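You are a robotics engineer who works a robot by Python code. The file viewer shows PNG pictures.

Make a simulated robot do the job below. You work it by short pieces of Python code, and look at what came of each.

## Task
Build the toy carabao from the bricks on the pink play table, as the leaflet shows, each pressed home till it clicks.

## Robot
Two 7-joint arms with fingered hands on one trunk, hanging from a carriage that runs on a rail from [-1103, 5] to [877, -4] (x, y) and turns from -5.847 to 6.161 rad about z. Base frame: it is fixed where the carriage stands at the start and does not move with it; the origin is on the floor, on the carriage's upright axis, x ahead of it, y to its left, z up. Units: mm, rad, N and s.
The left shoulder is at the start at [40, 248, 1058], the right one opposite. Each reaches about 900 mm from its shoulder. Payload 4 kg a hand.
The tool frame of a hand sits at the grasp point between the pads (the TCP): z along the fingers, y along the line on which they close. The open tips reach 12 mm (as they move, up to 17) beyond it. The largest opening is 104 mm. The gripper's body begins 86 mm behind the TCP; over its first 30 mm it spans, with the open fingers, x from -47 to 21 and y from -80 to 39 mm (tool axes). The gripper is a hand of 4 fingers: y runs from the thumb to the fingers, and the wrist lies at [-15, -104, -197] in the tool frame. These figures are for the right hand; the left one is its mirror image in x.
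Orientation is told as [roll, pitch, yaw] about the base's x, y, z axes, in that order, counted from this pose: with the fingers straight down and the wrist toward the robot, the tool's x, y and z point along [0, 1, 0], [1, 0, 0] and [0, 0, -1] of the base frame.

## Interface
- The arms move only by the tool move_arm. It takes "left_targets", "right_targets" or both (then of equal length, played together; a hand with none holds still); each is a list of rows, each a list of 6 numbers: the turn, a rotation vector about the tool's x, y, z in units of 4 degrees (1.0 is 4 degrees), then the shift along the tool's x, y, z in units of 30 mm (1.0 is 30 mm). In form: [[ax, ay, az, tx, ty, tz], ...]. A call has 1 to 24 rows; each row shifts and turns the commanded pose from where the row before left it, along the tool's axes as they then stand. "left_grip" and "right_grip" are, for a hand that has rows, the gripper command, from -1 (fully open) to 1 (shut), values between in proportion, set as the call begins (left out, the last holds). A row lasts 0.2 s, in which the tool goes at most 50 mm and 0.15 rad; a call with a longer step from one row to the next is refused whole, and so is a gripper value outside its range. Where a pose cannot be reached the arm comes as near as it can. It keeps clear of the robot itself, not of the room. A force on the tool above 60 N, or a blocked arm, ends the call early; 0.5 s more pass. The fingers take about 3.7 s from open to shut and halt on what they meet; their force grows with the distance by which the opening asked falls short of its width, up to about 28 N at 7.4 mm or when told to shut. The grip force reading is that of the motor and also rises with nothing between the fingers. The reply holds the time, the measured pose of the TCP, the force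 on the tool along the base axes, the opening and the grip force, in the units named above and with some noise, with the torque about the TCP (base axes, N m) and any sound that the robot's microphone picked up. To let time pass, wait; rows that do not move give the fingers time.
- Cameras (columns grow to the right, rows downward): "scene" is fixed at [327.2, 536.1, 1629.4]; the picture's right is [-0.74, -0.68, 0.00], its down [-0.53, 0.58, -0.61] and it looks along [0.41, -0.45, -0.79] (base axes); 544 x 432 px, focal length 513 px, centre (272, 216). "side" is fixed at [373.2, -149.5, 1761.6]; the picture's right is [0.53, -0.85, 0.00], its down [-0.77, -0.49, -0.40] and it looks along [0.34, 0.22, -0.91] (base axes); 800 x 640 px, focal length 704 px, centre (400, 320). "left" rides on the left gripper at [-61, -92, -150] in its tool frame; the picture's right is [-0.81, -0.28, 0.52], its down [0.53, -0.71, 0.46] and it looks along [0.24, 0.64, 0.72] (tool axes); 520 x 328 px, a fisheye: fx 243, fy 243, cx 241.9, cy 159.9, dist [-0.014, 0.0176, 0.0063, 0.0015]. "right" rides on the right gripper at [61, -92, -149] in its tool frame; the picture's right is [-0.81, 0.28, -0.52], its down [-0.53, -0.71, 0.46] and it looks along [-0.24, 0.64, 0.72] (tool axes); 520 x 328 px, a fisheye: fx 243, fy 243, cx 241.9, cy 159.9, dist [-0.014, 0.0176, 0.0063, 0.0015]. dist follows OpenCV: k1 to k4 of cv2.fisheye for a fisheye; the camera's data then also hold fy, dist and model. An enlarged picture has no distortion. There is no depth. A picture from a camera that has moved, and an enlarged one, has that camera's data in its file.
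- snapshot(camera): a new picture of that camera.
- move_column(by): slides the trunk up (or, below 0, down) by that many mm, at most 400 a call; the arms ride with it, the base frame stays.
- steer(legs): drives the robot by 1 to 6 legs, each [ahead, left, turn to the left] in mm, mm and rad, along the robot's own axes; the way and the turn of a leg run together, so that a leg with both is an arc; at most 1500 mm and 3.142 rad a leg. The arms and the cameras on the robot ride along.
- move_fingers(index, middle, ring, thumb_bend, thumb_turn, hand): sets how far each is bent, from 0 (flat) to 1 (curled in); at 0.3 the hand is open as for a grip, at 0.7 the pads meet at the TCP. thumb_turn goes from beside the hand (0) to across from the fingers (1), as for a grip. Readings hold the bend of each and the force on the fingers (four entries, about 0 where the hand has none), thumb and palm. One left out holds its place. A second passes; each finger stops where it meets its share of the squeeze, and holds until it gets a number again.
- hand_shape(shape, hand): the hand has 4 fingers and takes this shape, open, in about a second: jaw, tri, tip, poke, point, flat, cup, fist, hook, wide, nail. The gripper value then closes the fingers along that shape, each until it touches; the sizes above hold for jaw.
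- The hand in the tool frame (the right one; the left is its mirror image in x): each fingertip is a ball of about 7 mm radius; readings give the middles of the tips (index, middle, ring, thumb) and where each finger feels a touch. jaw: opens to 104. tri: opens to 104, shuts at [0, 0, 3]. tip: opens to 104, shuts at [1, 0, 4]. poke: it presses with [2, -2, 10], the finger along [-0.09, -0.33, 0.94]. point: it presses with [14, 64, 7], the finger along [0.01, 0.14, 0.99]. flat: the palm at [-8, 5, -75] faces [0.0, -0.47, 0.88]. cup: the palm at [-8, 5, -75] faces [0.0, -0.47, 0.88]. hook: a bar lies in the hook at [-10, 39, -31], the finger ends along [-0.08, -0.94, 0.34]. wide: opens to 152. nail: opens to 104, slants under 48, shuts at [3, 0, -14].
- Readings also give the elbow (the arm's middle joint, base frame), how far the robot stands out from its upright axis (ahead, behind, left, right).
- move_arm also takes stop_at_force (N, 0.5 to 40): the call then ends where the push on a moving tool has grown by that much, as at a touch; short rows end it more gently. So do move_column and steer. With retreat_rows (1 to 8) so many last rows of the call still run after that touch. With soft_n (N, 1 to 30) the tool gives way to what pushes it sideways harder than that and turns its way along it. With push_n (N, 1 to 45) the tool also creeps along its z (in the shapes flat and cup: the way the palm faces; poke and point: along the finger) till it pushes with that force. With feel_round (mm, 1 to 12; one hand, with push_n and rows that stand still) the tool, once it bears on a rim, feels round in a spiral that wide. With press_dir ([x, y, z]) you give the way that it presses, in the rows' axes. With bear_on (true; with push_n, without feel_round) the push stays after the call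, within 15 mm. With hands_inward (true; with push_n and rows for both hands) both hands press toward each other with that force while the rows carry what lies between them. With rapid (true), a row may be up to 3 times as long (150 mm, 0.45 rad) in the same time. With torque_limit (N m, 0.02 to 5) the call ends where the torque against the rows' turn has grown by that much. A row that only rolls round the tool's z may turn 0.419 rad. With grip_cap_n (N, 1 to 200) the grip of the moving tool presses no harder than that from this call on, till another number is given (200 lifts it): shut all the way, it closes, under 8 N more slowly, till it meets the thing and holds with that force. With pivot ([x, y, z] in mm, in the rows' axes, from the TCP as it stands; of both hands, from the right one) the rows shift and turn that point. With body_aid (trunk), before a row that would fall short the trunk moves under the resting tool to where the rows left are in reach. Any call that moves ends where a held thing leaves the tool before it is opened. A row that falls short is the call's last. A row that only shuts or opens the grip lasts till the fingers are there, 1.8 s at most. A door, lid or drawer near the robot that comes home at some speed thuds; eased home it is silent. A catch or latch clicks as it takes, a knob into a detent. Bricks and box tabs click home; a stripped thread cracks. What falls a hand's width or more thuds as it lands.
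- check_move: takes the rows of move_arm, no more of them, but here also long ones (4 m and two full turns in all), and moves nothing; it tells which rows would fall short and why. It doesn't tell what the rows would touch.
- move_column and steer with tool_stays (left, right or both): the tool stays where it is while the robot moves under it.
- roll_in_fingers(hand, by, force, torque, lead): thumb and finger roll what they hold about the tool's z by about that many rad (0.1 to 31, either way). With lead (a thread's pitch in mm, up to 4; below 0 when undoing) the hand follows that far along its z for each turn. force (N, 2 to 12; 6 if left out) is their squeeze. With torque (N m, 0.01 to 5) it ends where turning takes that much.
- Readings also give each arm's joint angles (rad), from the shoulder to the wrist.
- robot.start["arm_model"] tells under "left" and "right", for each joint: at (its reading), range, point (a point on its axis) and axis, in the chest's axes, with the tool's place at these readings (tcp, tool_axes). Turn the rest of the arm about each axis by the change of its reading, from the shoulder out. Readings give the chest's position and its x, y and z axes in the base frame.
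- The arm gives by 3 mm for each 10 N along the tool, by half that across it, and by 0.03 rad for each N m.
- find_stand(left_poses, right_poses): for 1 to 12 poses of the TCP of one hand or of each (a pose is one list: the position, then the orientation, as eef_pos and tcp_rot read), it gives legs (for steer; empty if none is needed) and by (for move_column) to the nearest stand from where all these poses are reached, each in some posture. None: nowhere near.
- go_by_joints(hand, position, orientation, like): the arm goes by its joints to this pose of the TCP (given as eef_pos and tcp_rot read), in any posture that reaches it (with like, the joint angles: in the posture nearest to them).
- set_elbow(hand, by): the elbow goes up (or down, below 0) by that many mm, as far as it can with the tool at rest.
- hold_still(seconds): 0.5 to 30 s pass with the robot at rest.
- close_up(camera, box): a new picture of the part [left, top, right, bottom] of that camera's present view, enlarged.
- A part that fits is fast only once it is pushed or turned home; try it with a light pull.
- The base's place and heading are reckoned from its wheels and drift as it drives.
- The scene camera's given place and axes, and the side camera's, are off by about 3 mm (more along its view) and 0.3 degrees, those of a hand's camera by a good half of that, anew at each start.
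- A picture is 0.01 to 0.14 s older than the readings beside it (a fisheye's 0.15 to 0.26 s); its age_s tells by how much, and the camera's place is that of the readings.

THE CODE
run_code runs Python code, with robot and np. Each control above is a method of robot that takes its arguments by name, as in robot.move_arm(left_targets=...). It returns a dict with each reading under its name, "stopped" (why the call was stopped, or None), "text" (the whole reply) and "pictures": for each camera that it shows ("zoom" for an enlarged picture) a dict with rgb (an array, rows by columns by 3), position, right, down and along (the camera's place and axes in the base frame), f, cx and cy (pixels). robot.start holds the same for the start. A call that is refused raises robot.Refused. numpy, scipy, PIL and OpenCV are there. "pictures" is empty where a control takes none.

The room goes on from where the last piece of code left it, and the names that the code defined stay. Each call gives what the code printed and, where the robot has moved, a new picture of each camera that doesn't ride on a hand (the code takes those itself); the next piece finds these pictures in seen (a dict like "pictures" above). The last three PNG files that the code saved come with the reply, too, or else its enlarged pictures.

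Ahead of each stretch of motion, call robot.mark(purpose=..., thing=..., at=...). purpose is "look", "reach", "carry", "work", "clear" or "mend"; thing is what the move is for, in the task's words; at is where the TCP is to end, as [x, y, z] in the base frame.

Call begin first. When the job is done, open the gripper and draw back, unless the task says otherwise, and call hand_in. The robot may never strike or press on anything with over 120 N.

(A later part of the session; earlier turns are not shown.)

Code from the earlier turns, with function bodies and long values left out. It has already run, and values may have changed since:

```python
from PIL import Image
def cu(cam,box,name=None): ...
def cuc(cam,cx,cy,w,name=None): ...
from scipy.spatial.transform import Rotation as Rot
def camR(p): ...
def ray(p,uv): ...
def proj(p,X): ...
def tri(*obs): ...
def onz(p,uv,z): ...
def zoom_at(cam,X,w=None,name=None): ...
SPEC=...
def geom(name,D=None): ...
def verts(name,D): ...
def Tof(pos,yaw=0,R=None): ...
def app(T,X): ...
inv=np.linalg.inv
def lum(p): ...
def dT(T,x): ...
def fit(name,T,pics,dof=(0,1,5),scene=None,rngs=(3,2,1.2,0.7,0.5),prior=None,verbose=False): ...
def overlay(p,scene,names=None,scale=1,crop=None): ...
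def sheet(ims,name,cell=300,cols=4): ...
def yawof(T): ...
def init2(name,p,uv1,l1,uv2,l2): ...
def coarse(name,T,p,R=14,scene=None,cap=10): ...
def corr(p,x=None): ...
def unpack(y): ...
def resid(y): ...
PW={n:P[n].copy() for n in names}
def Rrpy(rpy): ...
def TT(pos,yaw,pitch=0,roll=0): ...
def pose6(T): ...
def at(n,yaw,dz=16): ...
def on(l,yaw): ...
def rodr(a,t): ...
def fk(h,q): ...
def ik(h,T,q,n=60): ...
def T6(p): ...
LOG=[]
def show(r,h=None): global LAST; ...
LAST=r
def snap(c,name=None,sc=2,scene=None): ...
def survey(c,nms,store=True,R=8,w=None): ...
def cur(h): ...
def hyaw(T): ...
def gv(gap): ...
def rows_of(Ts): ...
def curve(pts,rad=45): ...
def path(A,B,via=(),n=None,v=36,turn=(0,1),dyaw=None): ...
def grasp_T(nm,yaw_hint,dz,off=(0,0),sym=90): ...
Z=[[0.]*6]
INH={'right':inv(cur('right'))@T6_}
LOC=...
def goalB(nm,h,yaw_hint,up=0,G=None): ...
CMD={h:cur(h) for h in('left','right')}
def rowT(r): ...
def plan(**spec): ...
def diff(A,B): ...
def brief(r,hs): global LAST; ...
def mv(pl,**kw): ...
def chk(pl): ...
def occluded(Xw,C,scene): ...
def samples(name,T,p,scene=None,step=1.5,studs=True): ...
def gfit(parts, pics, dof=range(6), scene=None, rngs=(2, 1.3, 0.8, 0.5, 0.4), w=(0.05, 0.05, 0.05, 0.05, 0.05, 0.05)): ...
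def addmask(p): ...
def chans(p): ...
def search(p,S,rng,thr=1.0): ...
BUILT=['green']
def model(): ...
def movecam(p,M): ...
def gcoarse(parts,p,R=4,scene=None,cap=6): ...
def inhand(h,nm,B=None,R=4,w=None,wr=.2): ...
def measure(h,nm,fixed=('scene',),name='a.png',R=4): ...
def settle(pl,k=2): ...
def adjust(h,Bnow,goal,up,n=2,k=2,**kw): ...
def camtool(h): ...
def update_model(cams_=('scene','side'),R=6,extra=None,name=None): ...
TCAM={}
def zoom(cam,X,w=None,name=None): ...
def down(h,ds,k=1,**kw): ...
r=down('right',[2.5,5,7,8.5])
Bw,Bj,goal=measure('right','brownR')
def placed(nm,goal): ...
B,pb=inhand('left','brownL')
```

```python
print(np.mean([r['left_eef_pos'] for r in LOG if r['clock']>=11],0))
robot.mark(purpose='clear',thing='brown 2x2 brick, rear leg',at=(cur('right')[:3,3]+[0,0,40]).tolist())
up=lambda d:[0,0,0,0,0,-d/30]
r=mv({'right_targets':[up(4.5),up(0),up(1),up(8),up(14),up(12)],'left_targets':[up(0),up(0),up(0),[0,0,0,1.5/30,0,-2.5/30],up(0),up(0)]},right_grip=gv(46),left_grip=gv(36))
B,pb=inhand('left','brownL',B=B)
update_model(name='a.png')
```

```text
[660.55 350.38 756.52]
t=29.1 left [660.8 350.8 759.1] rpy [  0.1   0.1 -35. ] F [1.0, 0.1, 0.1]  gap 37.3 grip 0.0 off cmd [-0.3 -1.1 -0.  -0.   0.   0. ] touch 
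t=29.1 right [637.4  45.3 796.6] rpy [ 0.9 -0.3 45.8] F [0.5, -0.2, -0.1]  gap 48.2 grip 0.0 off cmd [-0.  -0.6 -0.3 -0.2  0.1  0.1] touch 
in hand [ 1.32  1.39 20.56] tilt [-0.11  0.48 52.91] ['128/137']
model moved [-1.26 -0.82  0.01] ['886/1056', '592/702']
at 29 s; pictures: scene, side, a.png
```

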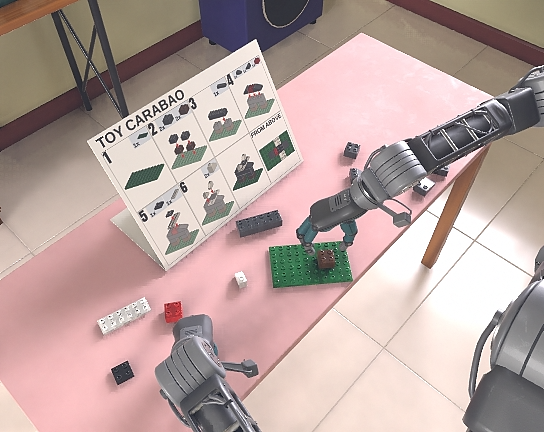

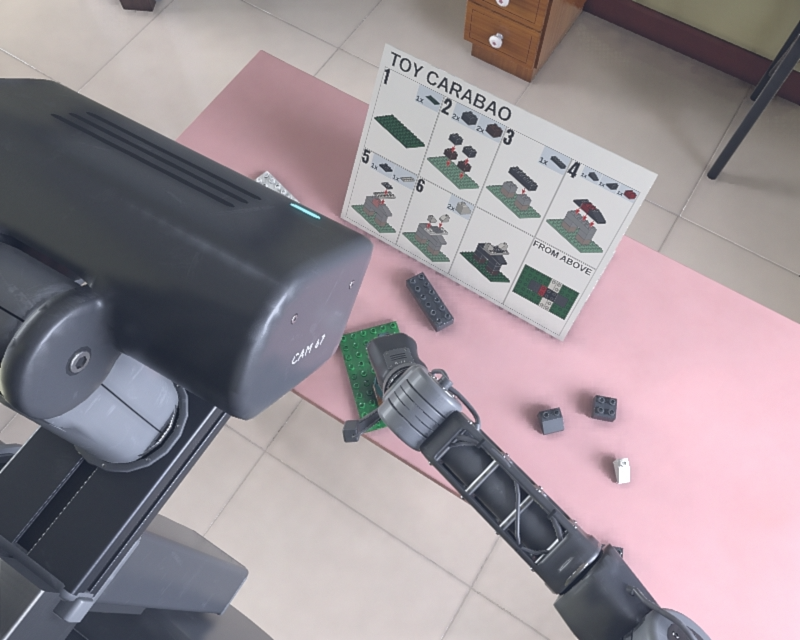

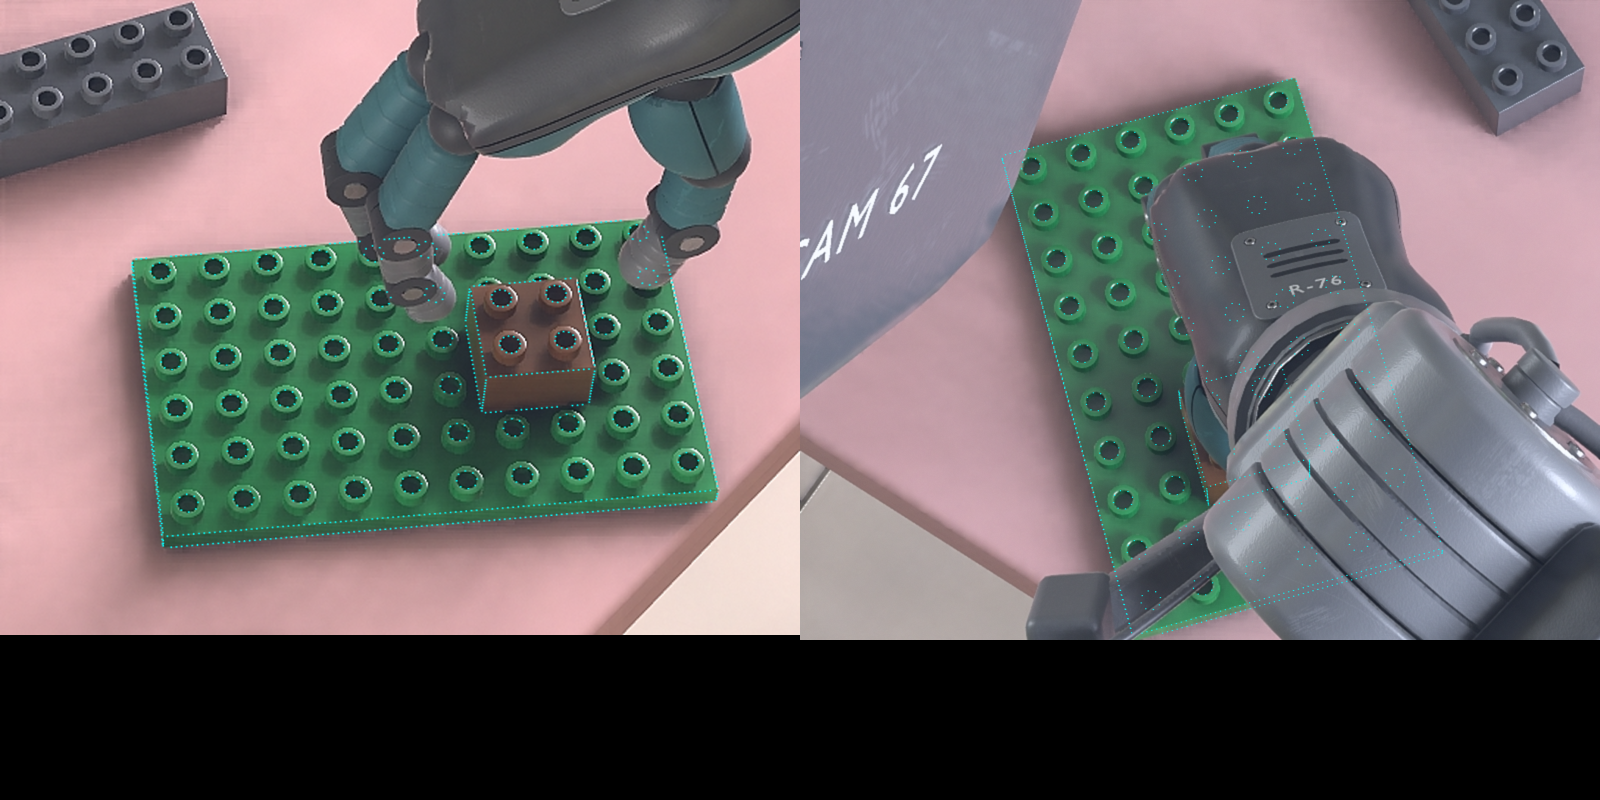

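```python
ZOFF=1.1
robot.mark(purpose='reach',thing='brown 2x2 brick, front leg',at=cur('left')[:3,3].tolist())
r=mv({'left_targets':Z},left_grip=1); print(r['left_finger forces'])
B,pb=inhand('left','brownL',B=B)
def clean(h):
    # in-hand pose with the small tilt left out
    B=cur(h)@INH[h]; return inv(TT(cur(h)[:3,3],hyaw(cur(h))))@Tof(B[:3,3],yawof(B))
BL=goalB('brownL','left',-42,9+ZOFF)@inv(clean('left'))
TR=grasp_T('greyA',21,50)
pl_=plan(left=dict(B=BL,via=[CMD['left'][:3,3]+[0,0,55],BL[:3,3]+[0,0,42]]),right=dict(B=TR,via=[CMD['right'][:3,3]+[10,-25,22],TR[:3,3]+[-10,20,28]]))
print(len(pl_['left_targets']))
if r['left_finger_gap']>20 and chk(pl_):
    robot.mark(purpose='carry',thing='brown 2x2 brick, front leg',at=(BL[:3,3]-[0,0,9]).tolist())
    mv(settle(pl_))
    Bw,Bj,goal=measure('left','brownL',fixed=('scene','side'))
```

```text
t=30.4 left [660.8 350.8 759.1] rpy [  0.1   0.1 -35. ] F [0.1, -1.2, 0.1] [0.02, 0.2, 0.08] gap 22.8 grip 27.9 off cmd [-0.3 -1.1 -0.  -0.   0.   0. ] touch [[-9.2, 15.6, 3.7], [8.1, 15.9, 3.2], None, [-1.8, -15.7, 2.1]]
[13.8, 13.0, 0.1, 0.0, 26.8, 0.1]
in hand [ 2.1   1.18 19.76] tilt [ 0.33 -1.17 55.18] ['126/129']
13
t=33.6 left [675.5  92.8 775.7] rpy [ -0.2  -0.2 -42.1] F [-0.3, -0.4, 0.0] [-0.02, -0.08, 0.13] gap 22.7 grip 27.7 off cmd [-0.3  0.2  0.9 -0.3 -0.1 -0.2] touch [[-8.7, 14.7, 3.5], [7.9, 16.7, 4.2], None, [0.7, -15.5, 2.3]]
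t=33.6 right [ 788.2 -242.6  789. ] rpy [ 0.2  0.2 21.4] F [0.1, -0.2, -0.1] [0.23, -0.17, -0.12] gap 48.2 grip 0.1 off cmd [-0.1 -0.2  0.5  0.1  0.2  0.2] touch 
in hand [ 1.77  0.82 19.46] tilt [-0.01 -0.57 46.35] ['125/132']
model seen by hand cam off by [ 1.77  0.81  1.28 -0.09  0.2  -0.11] ['587/667']
brick - goal (model axes), hand cam: [-2.25  1.5  10.15 -0.1  -0.77 -1.85]
scene model off [-0.   -0.04 -0.03] ['388/564'] brick off [ 0.24 -0.25] ['34/58']
side model off [ 0.08 -0.04 -0.07] ['735/788'] brick off [-0.06  0.87] ['146/163']
joint: [-2.59  2.19 11.45  0.11 -0.23 -2.26] ['91/129', '30/53', '105/163']
at 34 s; pictures: scene, side, a.png
```

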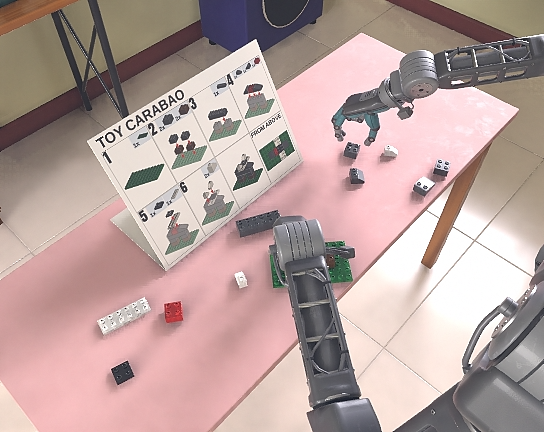

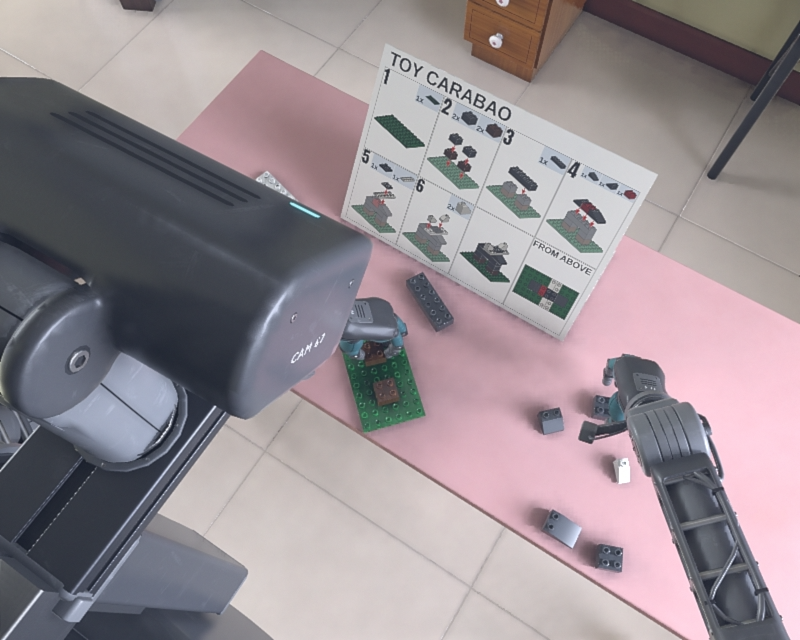

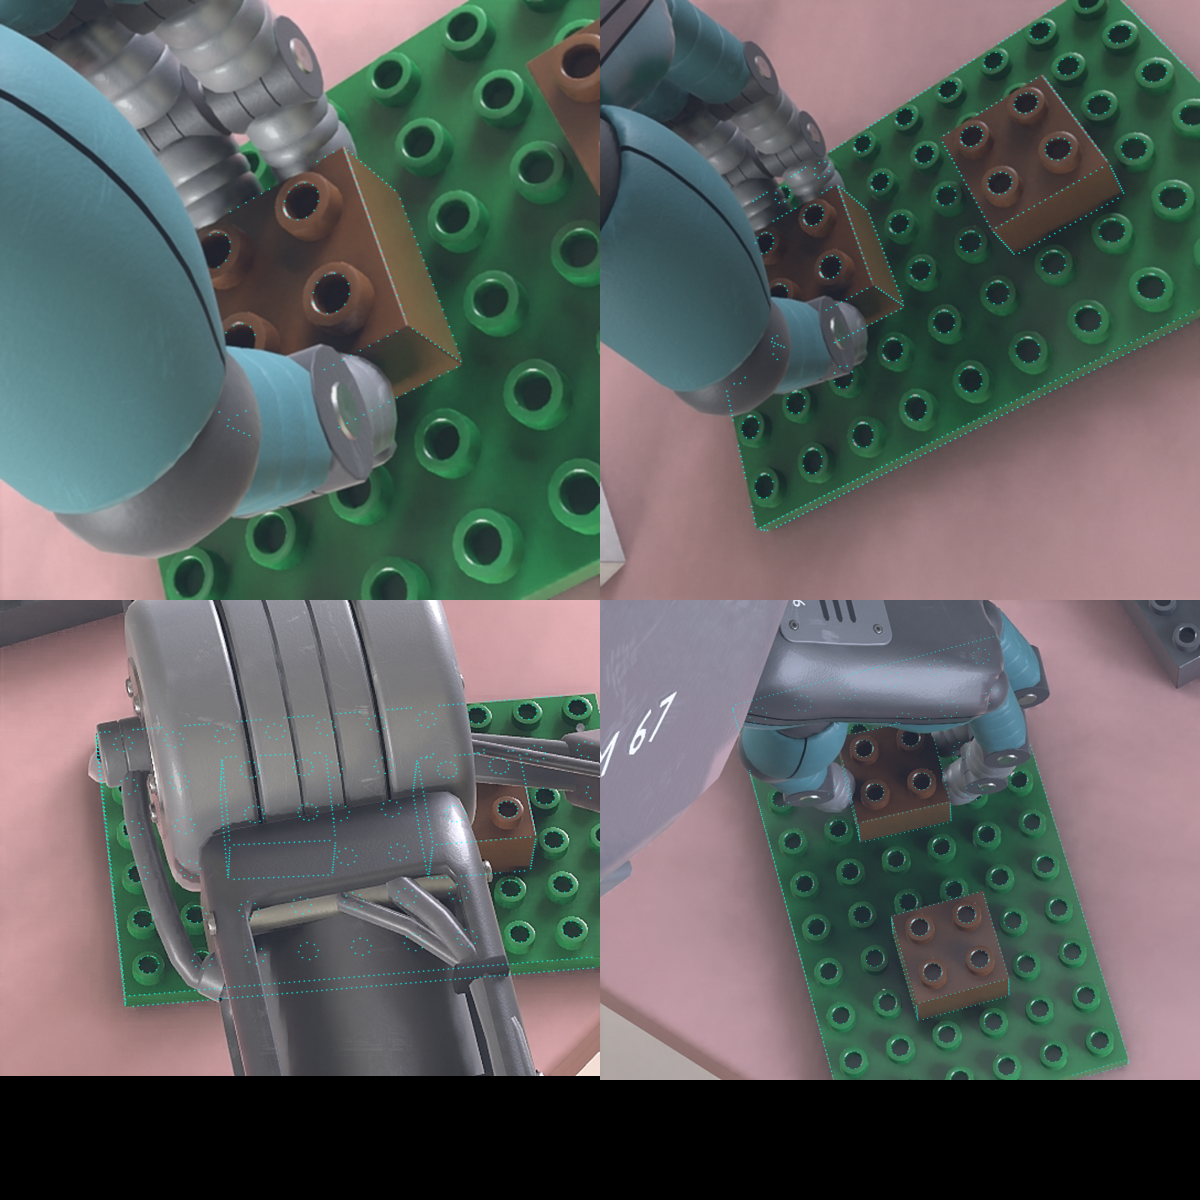

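```python
Bw,Bj,goal=measure('left','brownL',fixed=('side',))
adjust('left',Bj,goal,6)
Bw,Bj,goal=measure('left','brownL',fixed=('side',))
```

```text
in hand [ 1.73  0.75 19.29] tilt [ 0.02 -0.92 46.25] ['129/132']
model seen by hand cam off by [ 1.77  0.81  1.27 -0.09  0.19 -0.1 ] ['589/671']
brick - goal (model axes), hand cam: [-2.29  1.57 10.32 -0.08 -1.12 -1.95]
side model off [ 0.08 -0.04 -0.07] ['729/786'] brick off [0.04 0.86] ['152/163']
joint: [-2.66  2.23 11.49  0.06 -0.25 -2.  ] ['102/134', '101/162']
t=34.5 left [678.7  93.1 770. ] rpy [ -0.1  -0.3 -40.2] F [-0.2, -0.2, -0.5] [0.26, 0.42, -0.57] gap 21.9 grip 27.9 off cmd [-0.6 -0.1  0.7 -0.1 -0.3 -0.3] touch [[-8.4, 15.0, 3.7], [7.6, 15.1, 3.7], None, [-0.9, -16.0, 2.7]]
in hand [ 1.58  0.42 19.27] tilt [ 0.03 -1.46 48.18] ['126/129']
model seen by hand cam off by [ 0.94  1.31  0.54 -0.11  0.13 -0.09] ['584/635']
brick - goal (model axes), hand cam: [ 0.15 -1.26  5.38  0.01 -1.63 -0.03]
side model off [ 0.08 -0.05 -0.07] ['736/805'] brick off [-0.04  0.44] ['141/162']
joint: [-0.07 -0.89  6.05 -0.01 -0.9  -0.11] ['113/128', '151/164']
at 35 s; pictures: scene, side, a.png
```

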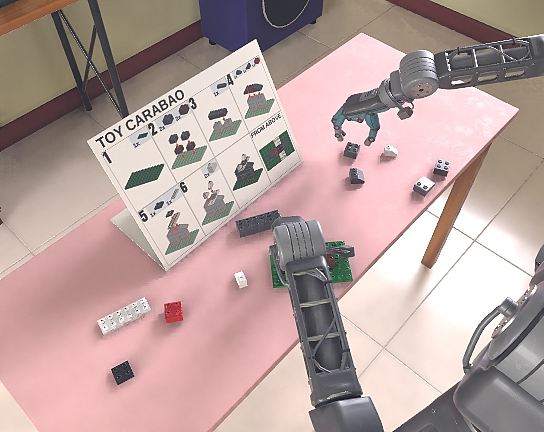

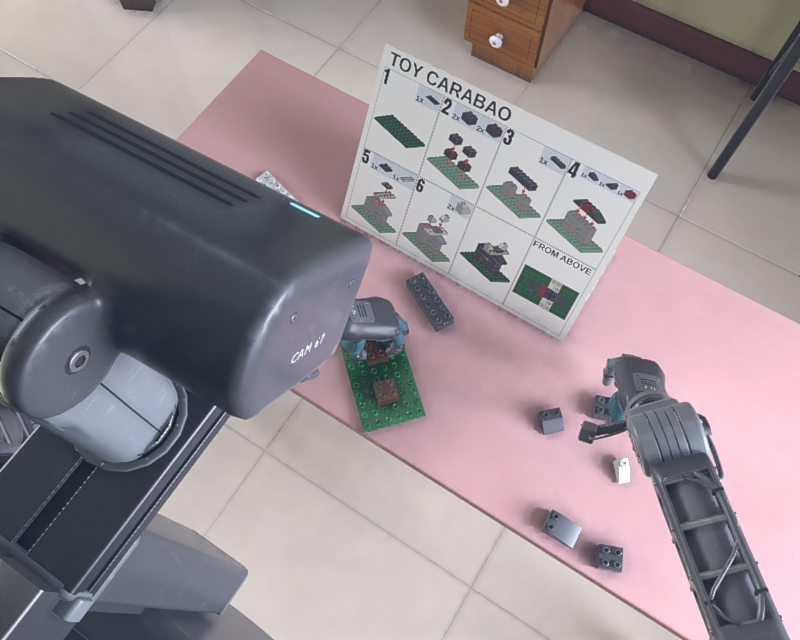

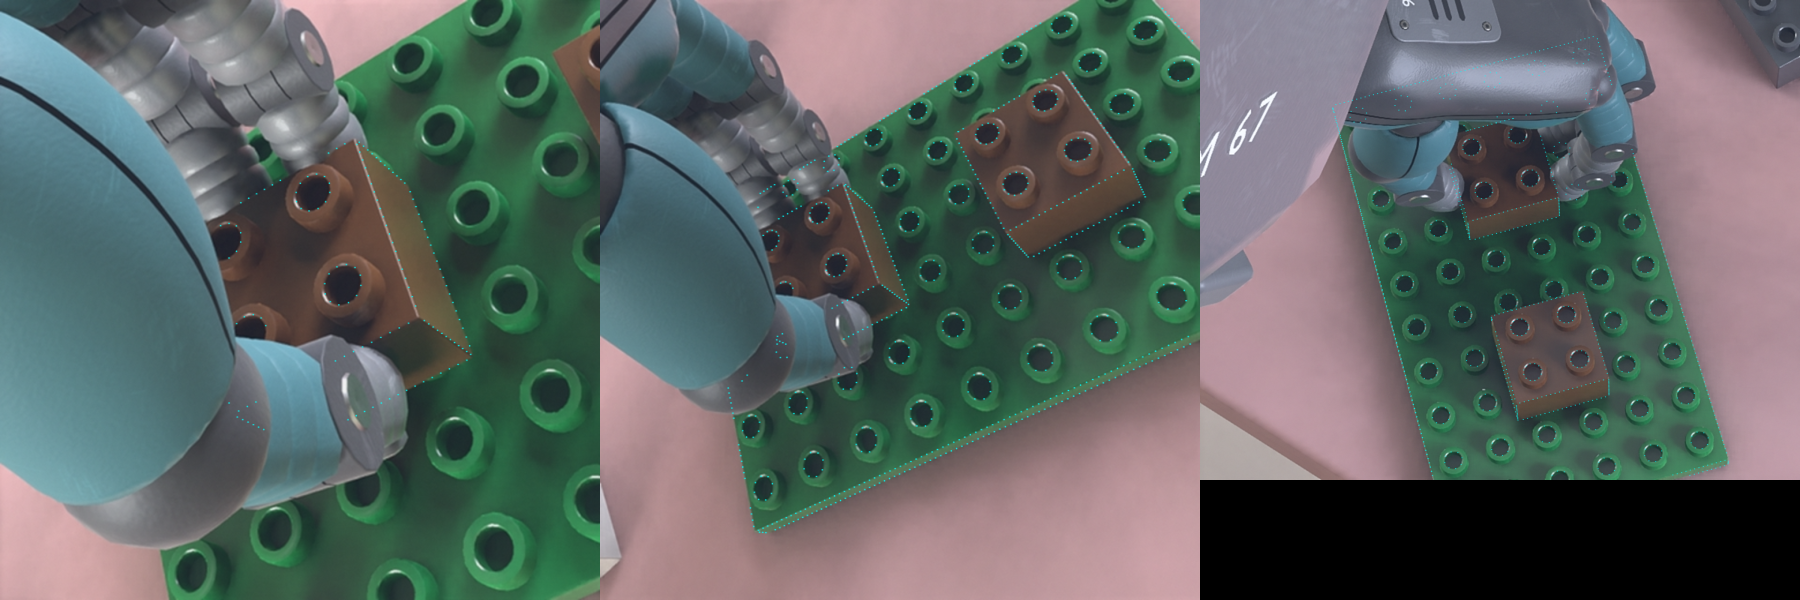

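```python
def press(h,Bnow,goal,ups=(5,2.5,0,-2.5,-5,-6.5),tilt=True,k=1,**kw):
    if not tilt: Bnow=Tof(Bnow[:3,3],yawof(Bnow))
    T0=goal@inv(Bnow)@CMD[h]
    Ts=[CMD[h]]+[Tof([0,0,u])@T0 for u in ups]
    r=mv(settle({h+'_targets':rows_of(Ts)},k),**kw); print('   fingers',r[h+'_finger forces'],'torque',r[h+'_wrist_torque']); return r
robot.mark(purpose='work',thing='brown 2x2 brick, front leg',at=(cur('left')[:3,3]-[0,0,6]).tolist())
r=press('left',Bj,goal,stop_at_force=28)
Bw,Bj,goal=measure('left','brownL',fixed=('side',))
```

```text
t=36.1 left [680.5  93.7 763.8] rpy [ -1.   -0.5 -39.7] F [-2.5, 0.9, 12.0]  gap 21.8 grip 27.7 off cmd [ 1.7 -0.3  7.1 -0.2 -0.4  0.1] touch [[-9.3, 14.2, 4.1], [8.5, 15.5, 4.3], None, [-1.1, -16.8, 3.2]]
   >> None ['heard: click']
   fingers [14.4, 13.0, 0.0, 0.1, 30.0, 0.0] torque [0.05, 0.08, -0.03]
in hand [ 1.59  0.2  18.96] tilt [-0.08 -0.34 48.68] ['128/130']
model seen by hand cam off by [ 2.98  1.09  0.57 -0.1   0.14  0.06] ['582/630']
brick - goal (model axes), hand cam: [ 0.32 -0.43 -0.56 -0.12 -0.51  0.32]
side model off [0.89 0.54 0.02] ['743/808'] brick off [-0.21  0.42] ['116/128']
joint: [ 0.05  0.14  0.25  0.07 -0.41  0.42] ['128/129', '136/164']
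at 36 s; pictures: scene, side, a.png
```

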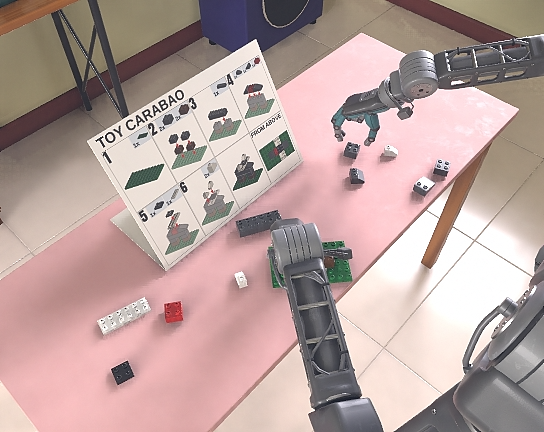

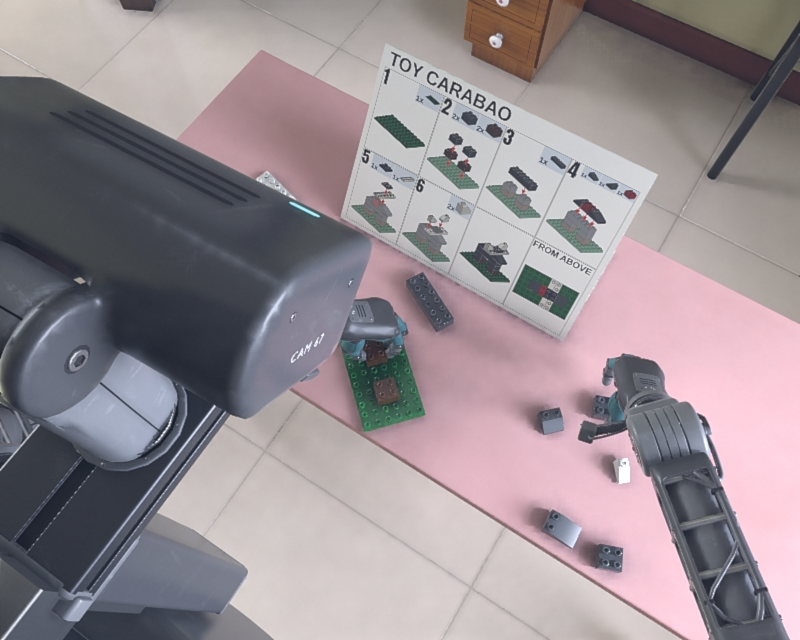

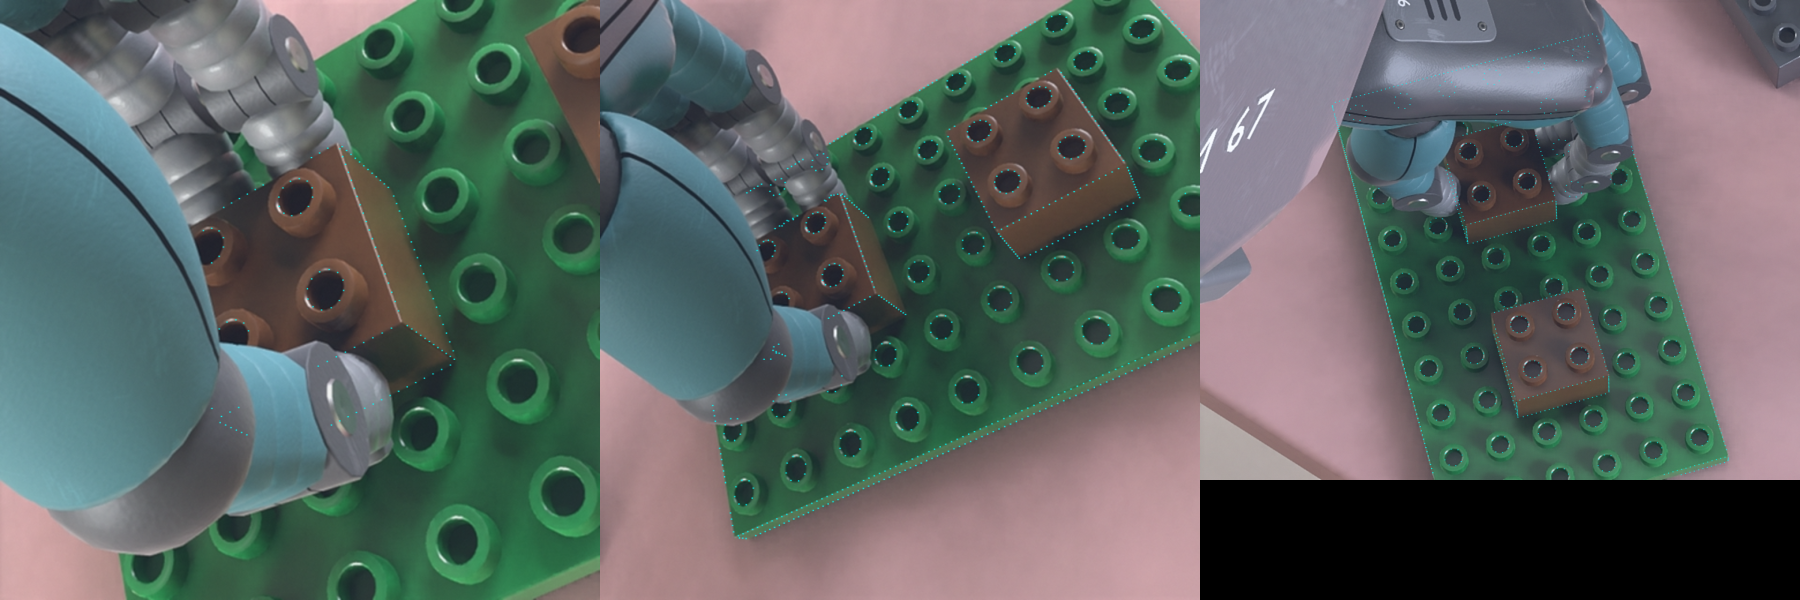

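```python
placed('brownL',goal)
def inhand(h,nm,B=None,R=4,w=None,wr=.2,bias=0.7):
    B=cur(h)@INH[h] if B is None else B
    pb=zoom(h,app(B,[0,0,geom(nm)['h']*0.6]),w or (190 if SPEC[nm][0]>3 else 110))
    B=gcoarse({nm:B},pb,R)@B
    M,x,i=gfit({nm:B},[pb],rngs=(1.5,1.0,0.8,0.5,0.4),w=(.1,.1,.1,wr,wr,wr)); B=M@B
    d=B[:3,3]-pb['position']; B=Tof(-bias*d/np.linalg.norm(d))@B
    INH[h]=inv(cur(h))@B
    print('in hand',INH[h][:3,3],'tilt',Rot.from_matrix(B[:3,:3]).as_euler('ZYX',degrees=True)[::-1],i)
    return B,pb
def sight(h,nm,name='b.png'):
    # brick on the table, seen from the hover
    T=Tof([0,0,ZOFF])@PW[nm]; p=zoom(h,app(T,[0,0,10]),190 if SPEC[nm][0]>3 else 100)
    T=gcoarse({nm:T},p,5)@T; M,x,i=gfit({nm:T},[p],dof=(0,1,2,5),rngs=(1.5,1,0.7,0.5),w=(.05,.05,.3,1,1,.05)); T=M@T
    print('sight',nm,diff(T,PW[nm]),i); Image.fromarray(overlay(p,{nm:T})).save(name); return T
def grasp_from(h,T,yaw_hint,dz,off=(0,0),sym=90):
    y=yawof(T)+90; y+=np.round((yaw_hint-y)/sym)*sym
    Gt=TT(app(T,[off[0],off[1],dz]),y)
    Gt[:3,3]+=CMD[h][:3,3]-cur(h)[:3,3]
    return Gt
def release_rows(h,unload,B,via,wait=1,**kw):
    A=Tof([0,0,unload])@CMD[h]
    return rows_of([CMD[h],A])+Z*wait+rows_of(path(A,B,via=via,**kw))
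def pad(pl,front=()):
    n=max(map(len,pl.values())); return {k:(Z*(n-len(v))+v if k.split('_')[0] in front else v+Z*(n-len(v))) for k,v in pl.items()}
Tg=sight('right','greyA'); GR=grasp_from('right',Tg,21,17.5)
WL=TT([735,275,825],-30)
pl_=pad({'left_targets':release_rows('left',6,WL,[CMD['left'][:3,3]+[0,0,62]]),'right_targets':rows_of(path(CMD['right'],GR,n=5))})
if chk(pl_):
    robot.mark(purpose='reach',thing='dark grey 2x2 brick (left hand clears the brown one)',at=GR[:3,3].tolist())
    mv(pl_,left_grip=gv(46))
    r=mv({'right_targets':Z},right_grip=1); print(r['right_finger forces'])
    B,pb=inhand('right','greyA',B=Tg); Image.fromarray(overlay(pb,{'greyA':B})).save('c.png')
    update_model(name='a.png')
```

```text
sight greyA [ 1.49 -0.11  1.24  0.    0.   -0.08] ['170/179']
t=38.8 left [735.2 272.9 826. ] rpy [ -0.4  -0.3 -29.9] F [-1.1, 0.3, 0.6]  gap 47.0 grip 0.1 off cmd [ 0.2 -2.1  1.  -0.5 -0.   0.1] touch 
t=38.8 right [ 789.4 -242.8  756.2] rpy [ 0.2  0.2 21.4] F [-0.6, -0.6, 0.0]  gap 48.2 grip 0.1 off cmd [-0.3 -0.1 -0.6  0.1  0.2  0.3] touch 
t=40.5 right [ 789.4 -242.7  756.1] rpy [ 0.2  0.2 21.4] F [1.0, 0.7, 0.0] [0.0, 0.13, 0.2] gap 25.5 grip 28.3 off cmd [-0.3  0.  -0.7  0.1  0.2  0.3] touch [[7.5, 16.0, 3.7], [-8.7, 15.5, 3.3], None, [0.0, -16.0, 2.3]]
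[12.7, 13.0, 0.0, 0.1, 25.8, 0.0]
in hand [ 0.05 -0.1  15.45] tilt [ 0.05  0.79 20.98] ['135/137']
model moved [0.29 0.5  0.16] ['1046/1232', '1216/1311']
at 40 s; pictures: scene, side, b.png, c.png, a.png
```

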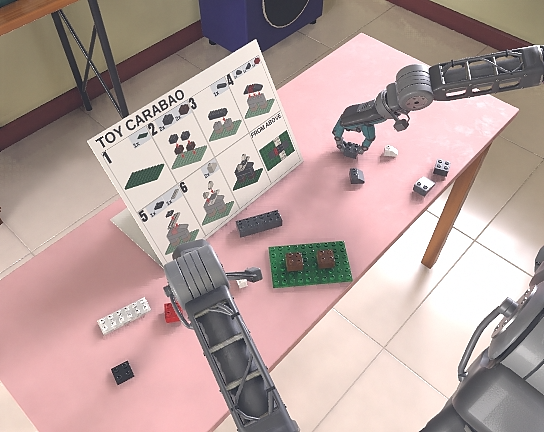

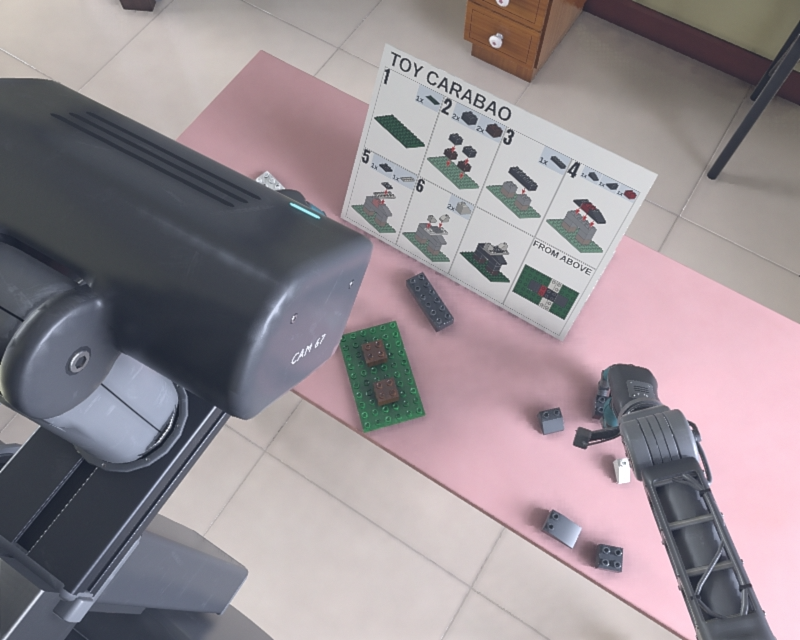

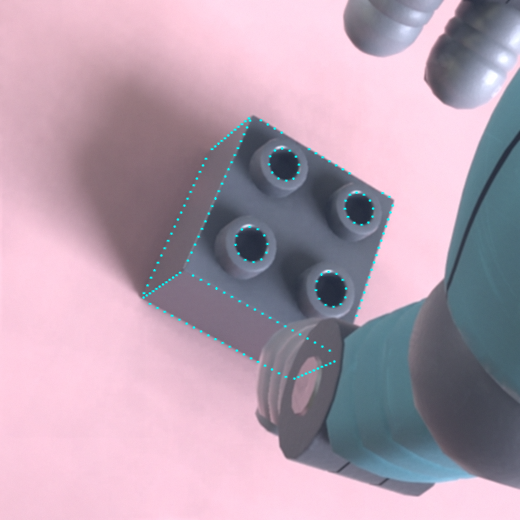

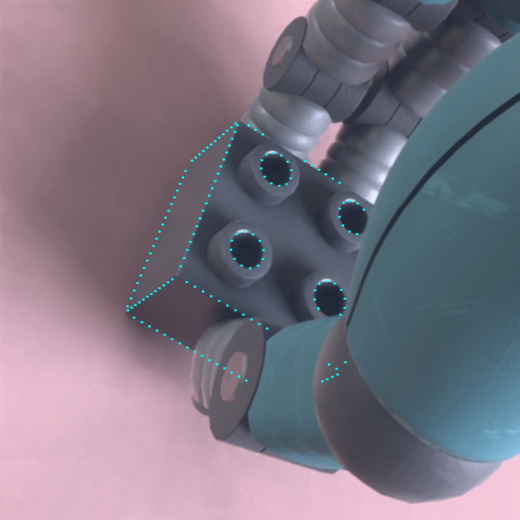

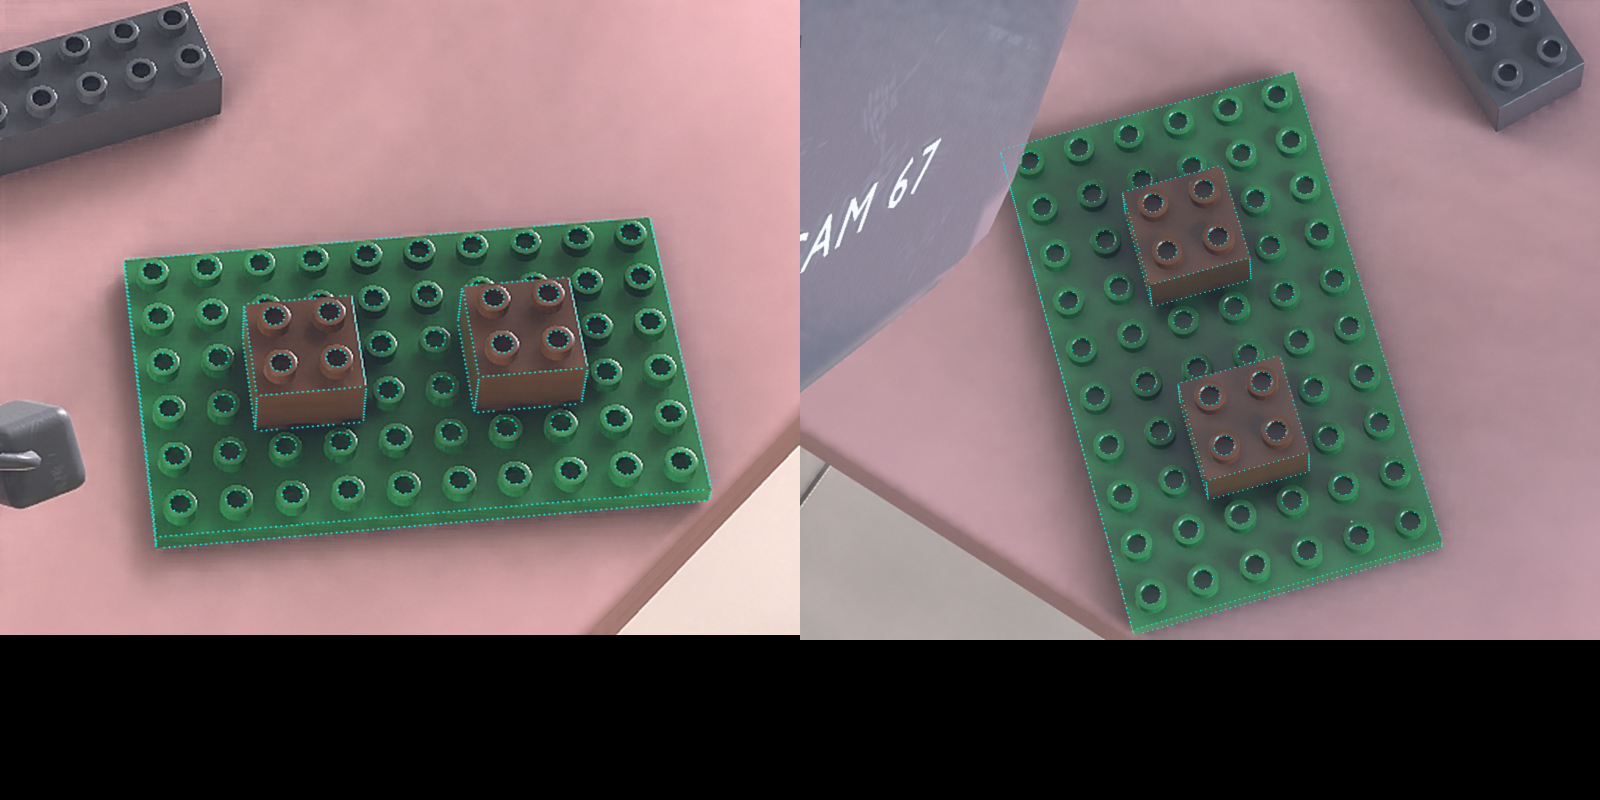

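```python
LOC['greyA']=([32,0,25.6],0); LOC['greyB']=([-32,0,25.6],0)
def carry(h,nm,yaw,thing,lift=60,over=38,via=(),up=8.5,extra=None,grips={},**kw):
    B=goalB(nm,h,yaw,up+ZOFF)@inv(clean(h))
    spec={h:dict(B=B,via=[CMD[h][:3,3]+[0,0,lift],*via,B[:3,3]+[0,0,over]],turn=(0.1,0.95),**kw)}; spec.update(extra or {})
    pl=plan(**spec); n=len(pl[h+'_targets'])
    if n>22: pl=plan(**{k:{**v,'v':48} for k,v in spec.items()}); n=len(pl[h+'_targets'])
    assert chk(pl)
    robot.mark(purpose='carry',thing=thing,at=(B[:3,3]-[0,0,up]).tolist())
    return mv(settle(pl,min(2,24-n)),**grips)
carry('right','greyA',48,'dark grey 2x2 brick, front leg',lift=70)
Bw,Bj,goal=measure('right','greyA')
```

```text
t=44.4 right [677.6  94.5 786.9] rpy [ 0.1  0.2 48.9] F [-0.1, 0.6, 0.2] [-0.05, -0.06, 0.2] gap 23.6 grip 28.0 off cmd [-0.9  0.5 -2.3 -0.1  0.2  0.1] touch [[8.6, 15.4, 3.5], [-8.6, 14.6, 3.3], None, [-0.2, -15.8, 2.4]]
in hand [ 0.69 -0.67 15.3 ] tilt [-0.12  0.48 48.99] ['129/135']
model seen by hand cam off by [ 0.73 -0.18  1.99  0.04  0.27 -0.13] ['535/675']
brick - goal (model axes), hand cam: [-1.17  2.46  5.59 -0.35  0.33  0.66]
scene model off [ 0.01 -0.03 -0.01] ['845/959'] brick off [0.46 0.1 ] ['173/191']
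joint: [-0.91  2.31  5.43 -0.14  0.46  0.49] ['100/138', '158/192']
at 44 s; pictures: scene, side, a.png
```

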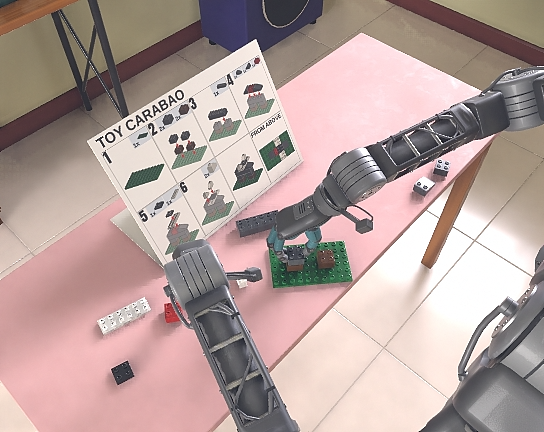

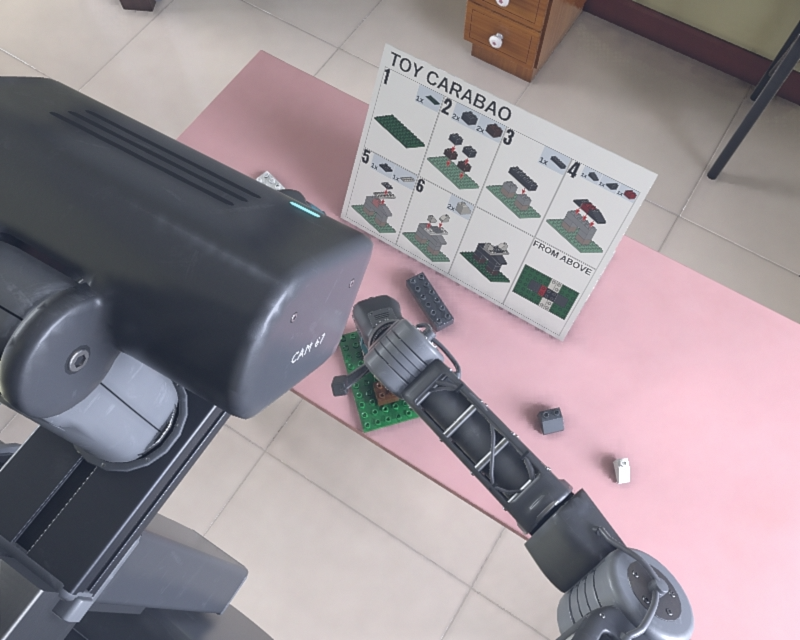

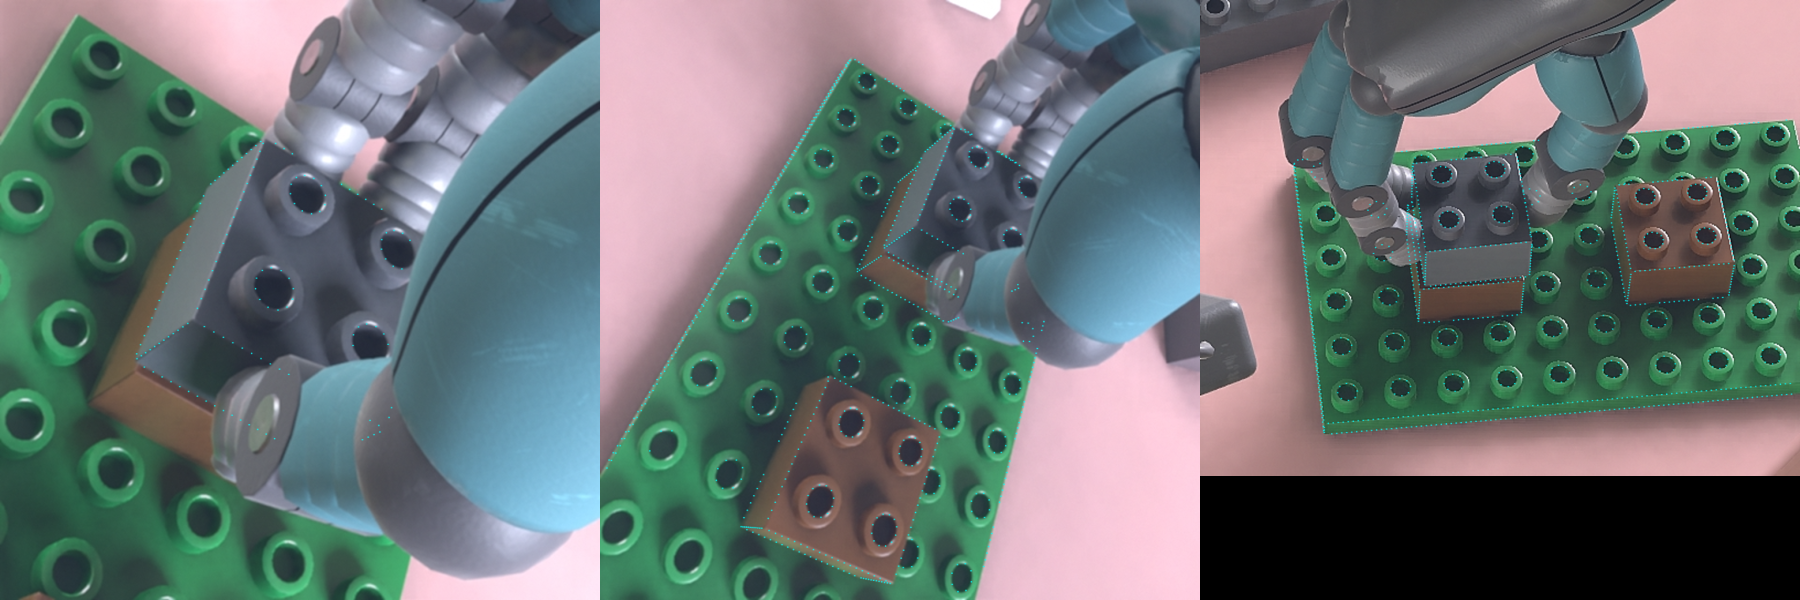

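```python
def blend(h,a=0.4): CMD[h][:3,3]+=a*(cur(h)[:3,3]-CMD[h][:3,3])
def err(B,goal):
    Gi=inv(PW['green']); return diff(Gi@B,Gi@goal)
def clicked(r): return 'click' in r['text']
blend('right',0.6)
adjust('right',Bj,goal,5.5,n=1)
Bw,Bj,goal=measure('right','greyA'); e=err(Bj,goal)
if np.hypot(*e[:2])<1.5 and abs(e[5])<3:
    robot.mark(purpose='work',thing='dark grey 2x2 brick, front leg',at=(cur('right')[:3,3]-[0,0,5]).tolist())
    r=press('right',Bj,goal,stop_at_force=28)
    Bw,Bj,goal=measure('right','greyA')
```

```text
t=45.1 right [680.9  92.9 786.9] rpy [ 0.1 -0.2 48.4] F [0.5, -1.1, 0.2] [0.47, -0.07, -0.08] gap 23.4 grip 27.8 off cmd [ 0.7 -0.4 -1.  -0.2  0.1  0.1] touch [[9.0, 15.0, 4.3], [-8.7, 15.4, 3.1], None, [0.2, -15.9, 2.5]]
in hand [ 0.68 -0.44 15.57] tilt [-0.    0.07 48.52] ['129/136']
model seen by hand cam off by [ 1.17 -0.38  1.93  0.05  0.36 -0.11] ['564/713']
brick - goal (model axes), hand cam: [-0.   -0.57  5.41 -0.31 -0.13  0.17]
scene model off [ 0.02 -0.03 -0.  ] ['862/964'] brick off [0.17 0.  ] ['166/192']
joint: [ 0.02 -0.67  5.31 -0.24  0.05  0.11] ['120/135', '164/192']
t=46.7 right [682.3  95.6 784.6] rpy [ 0.7 -0.7 48.4] F [-1.9, -2.8, 16.0]  gap 24.4 grip 27.7 off cmd [2.6 2.  8.5 0.4 0.1 0.2] touch [[8.6, 15.0, 2.9], [-9.2, 15.2, 2.9], None, [0.1, -17.3, 2.4]]
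   fingers [14.1, 12.4, 0.1, 0.0, 29.6, 0.0] torque [-0.07, 0.07, 0.03]
in hand [ 0.55 -1.03 14.64] tilt [ 1.1   0.01 48.77] ['133/139']
model seen by hand cam off by [ 1.09  0.98  2.15  0.13  0.35 -0.15] ['561/731']
brick - goal (model axes), hand cam: [ 1.56 -0.74  3.78  0.76 -0.13  0.46]
scene model off [ 0.01 -0.01 -0.  ] ['838/942'] brick off [ 0.13 -0.3 ] ['161/190']
joint: [ 1.33 -0.72  4.09  0.81  0.14  0.37] ['122/138', '165/192']
at 47 s; pictures: scene, side, a.png
```

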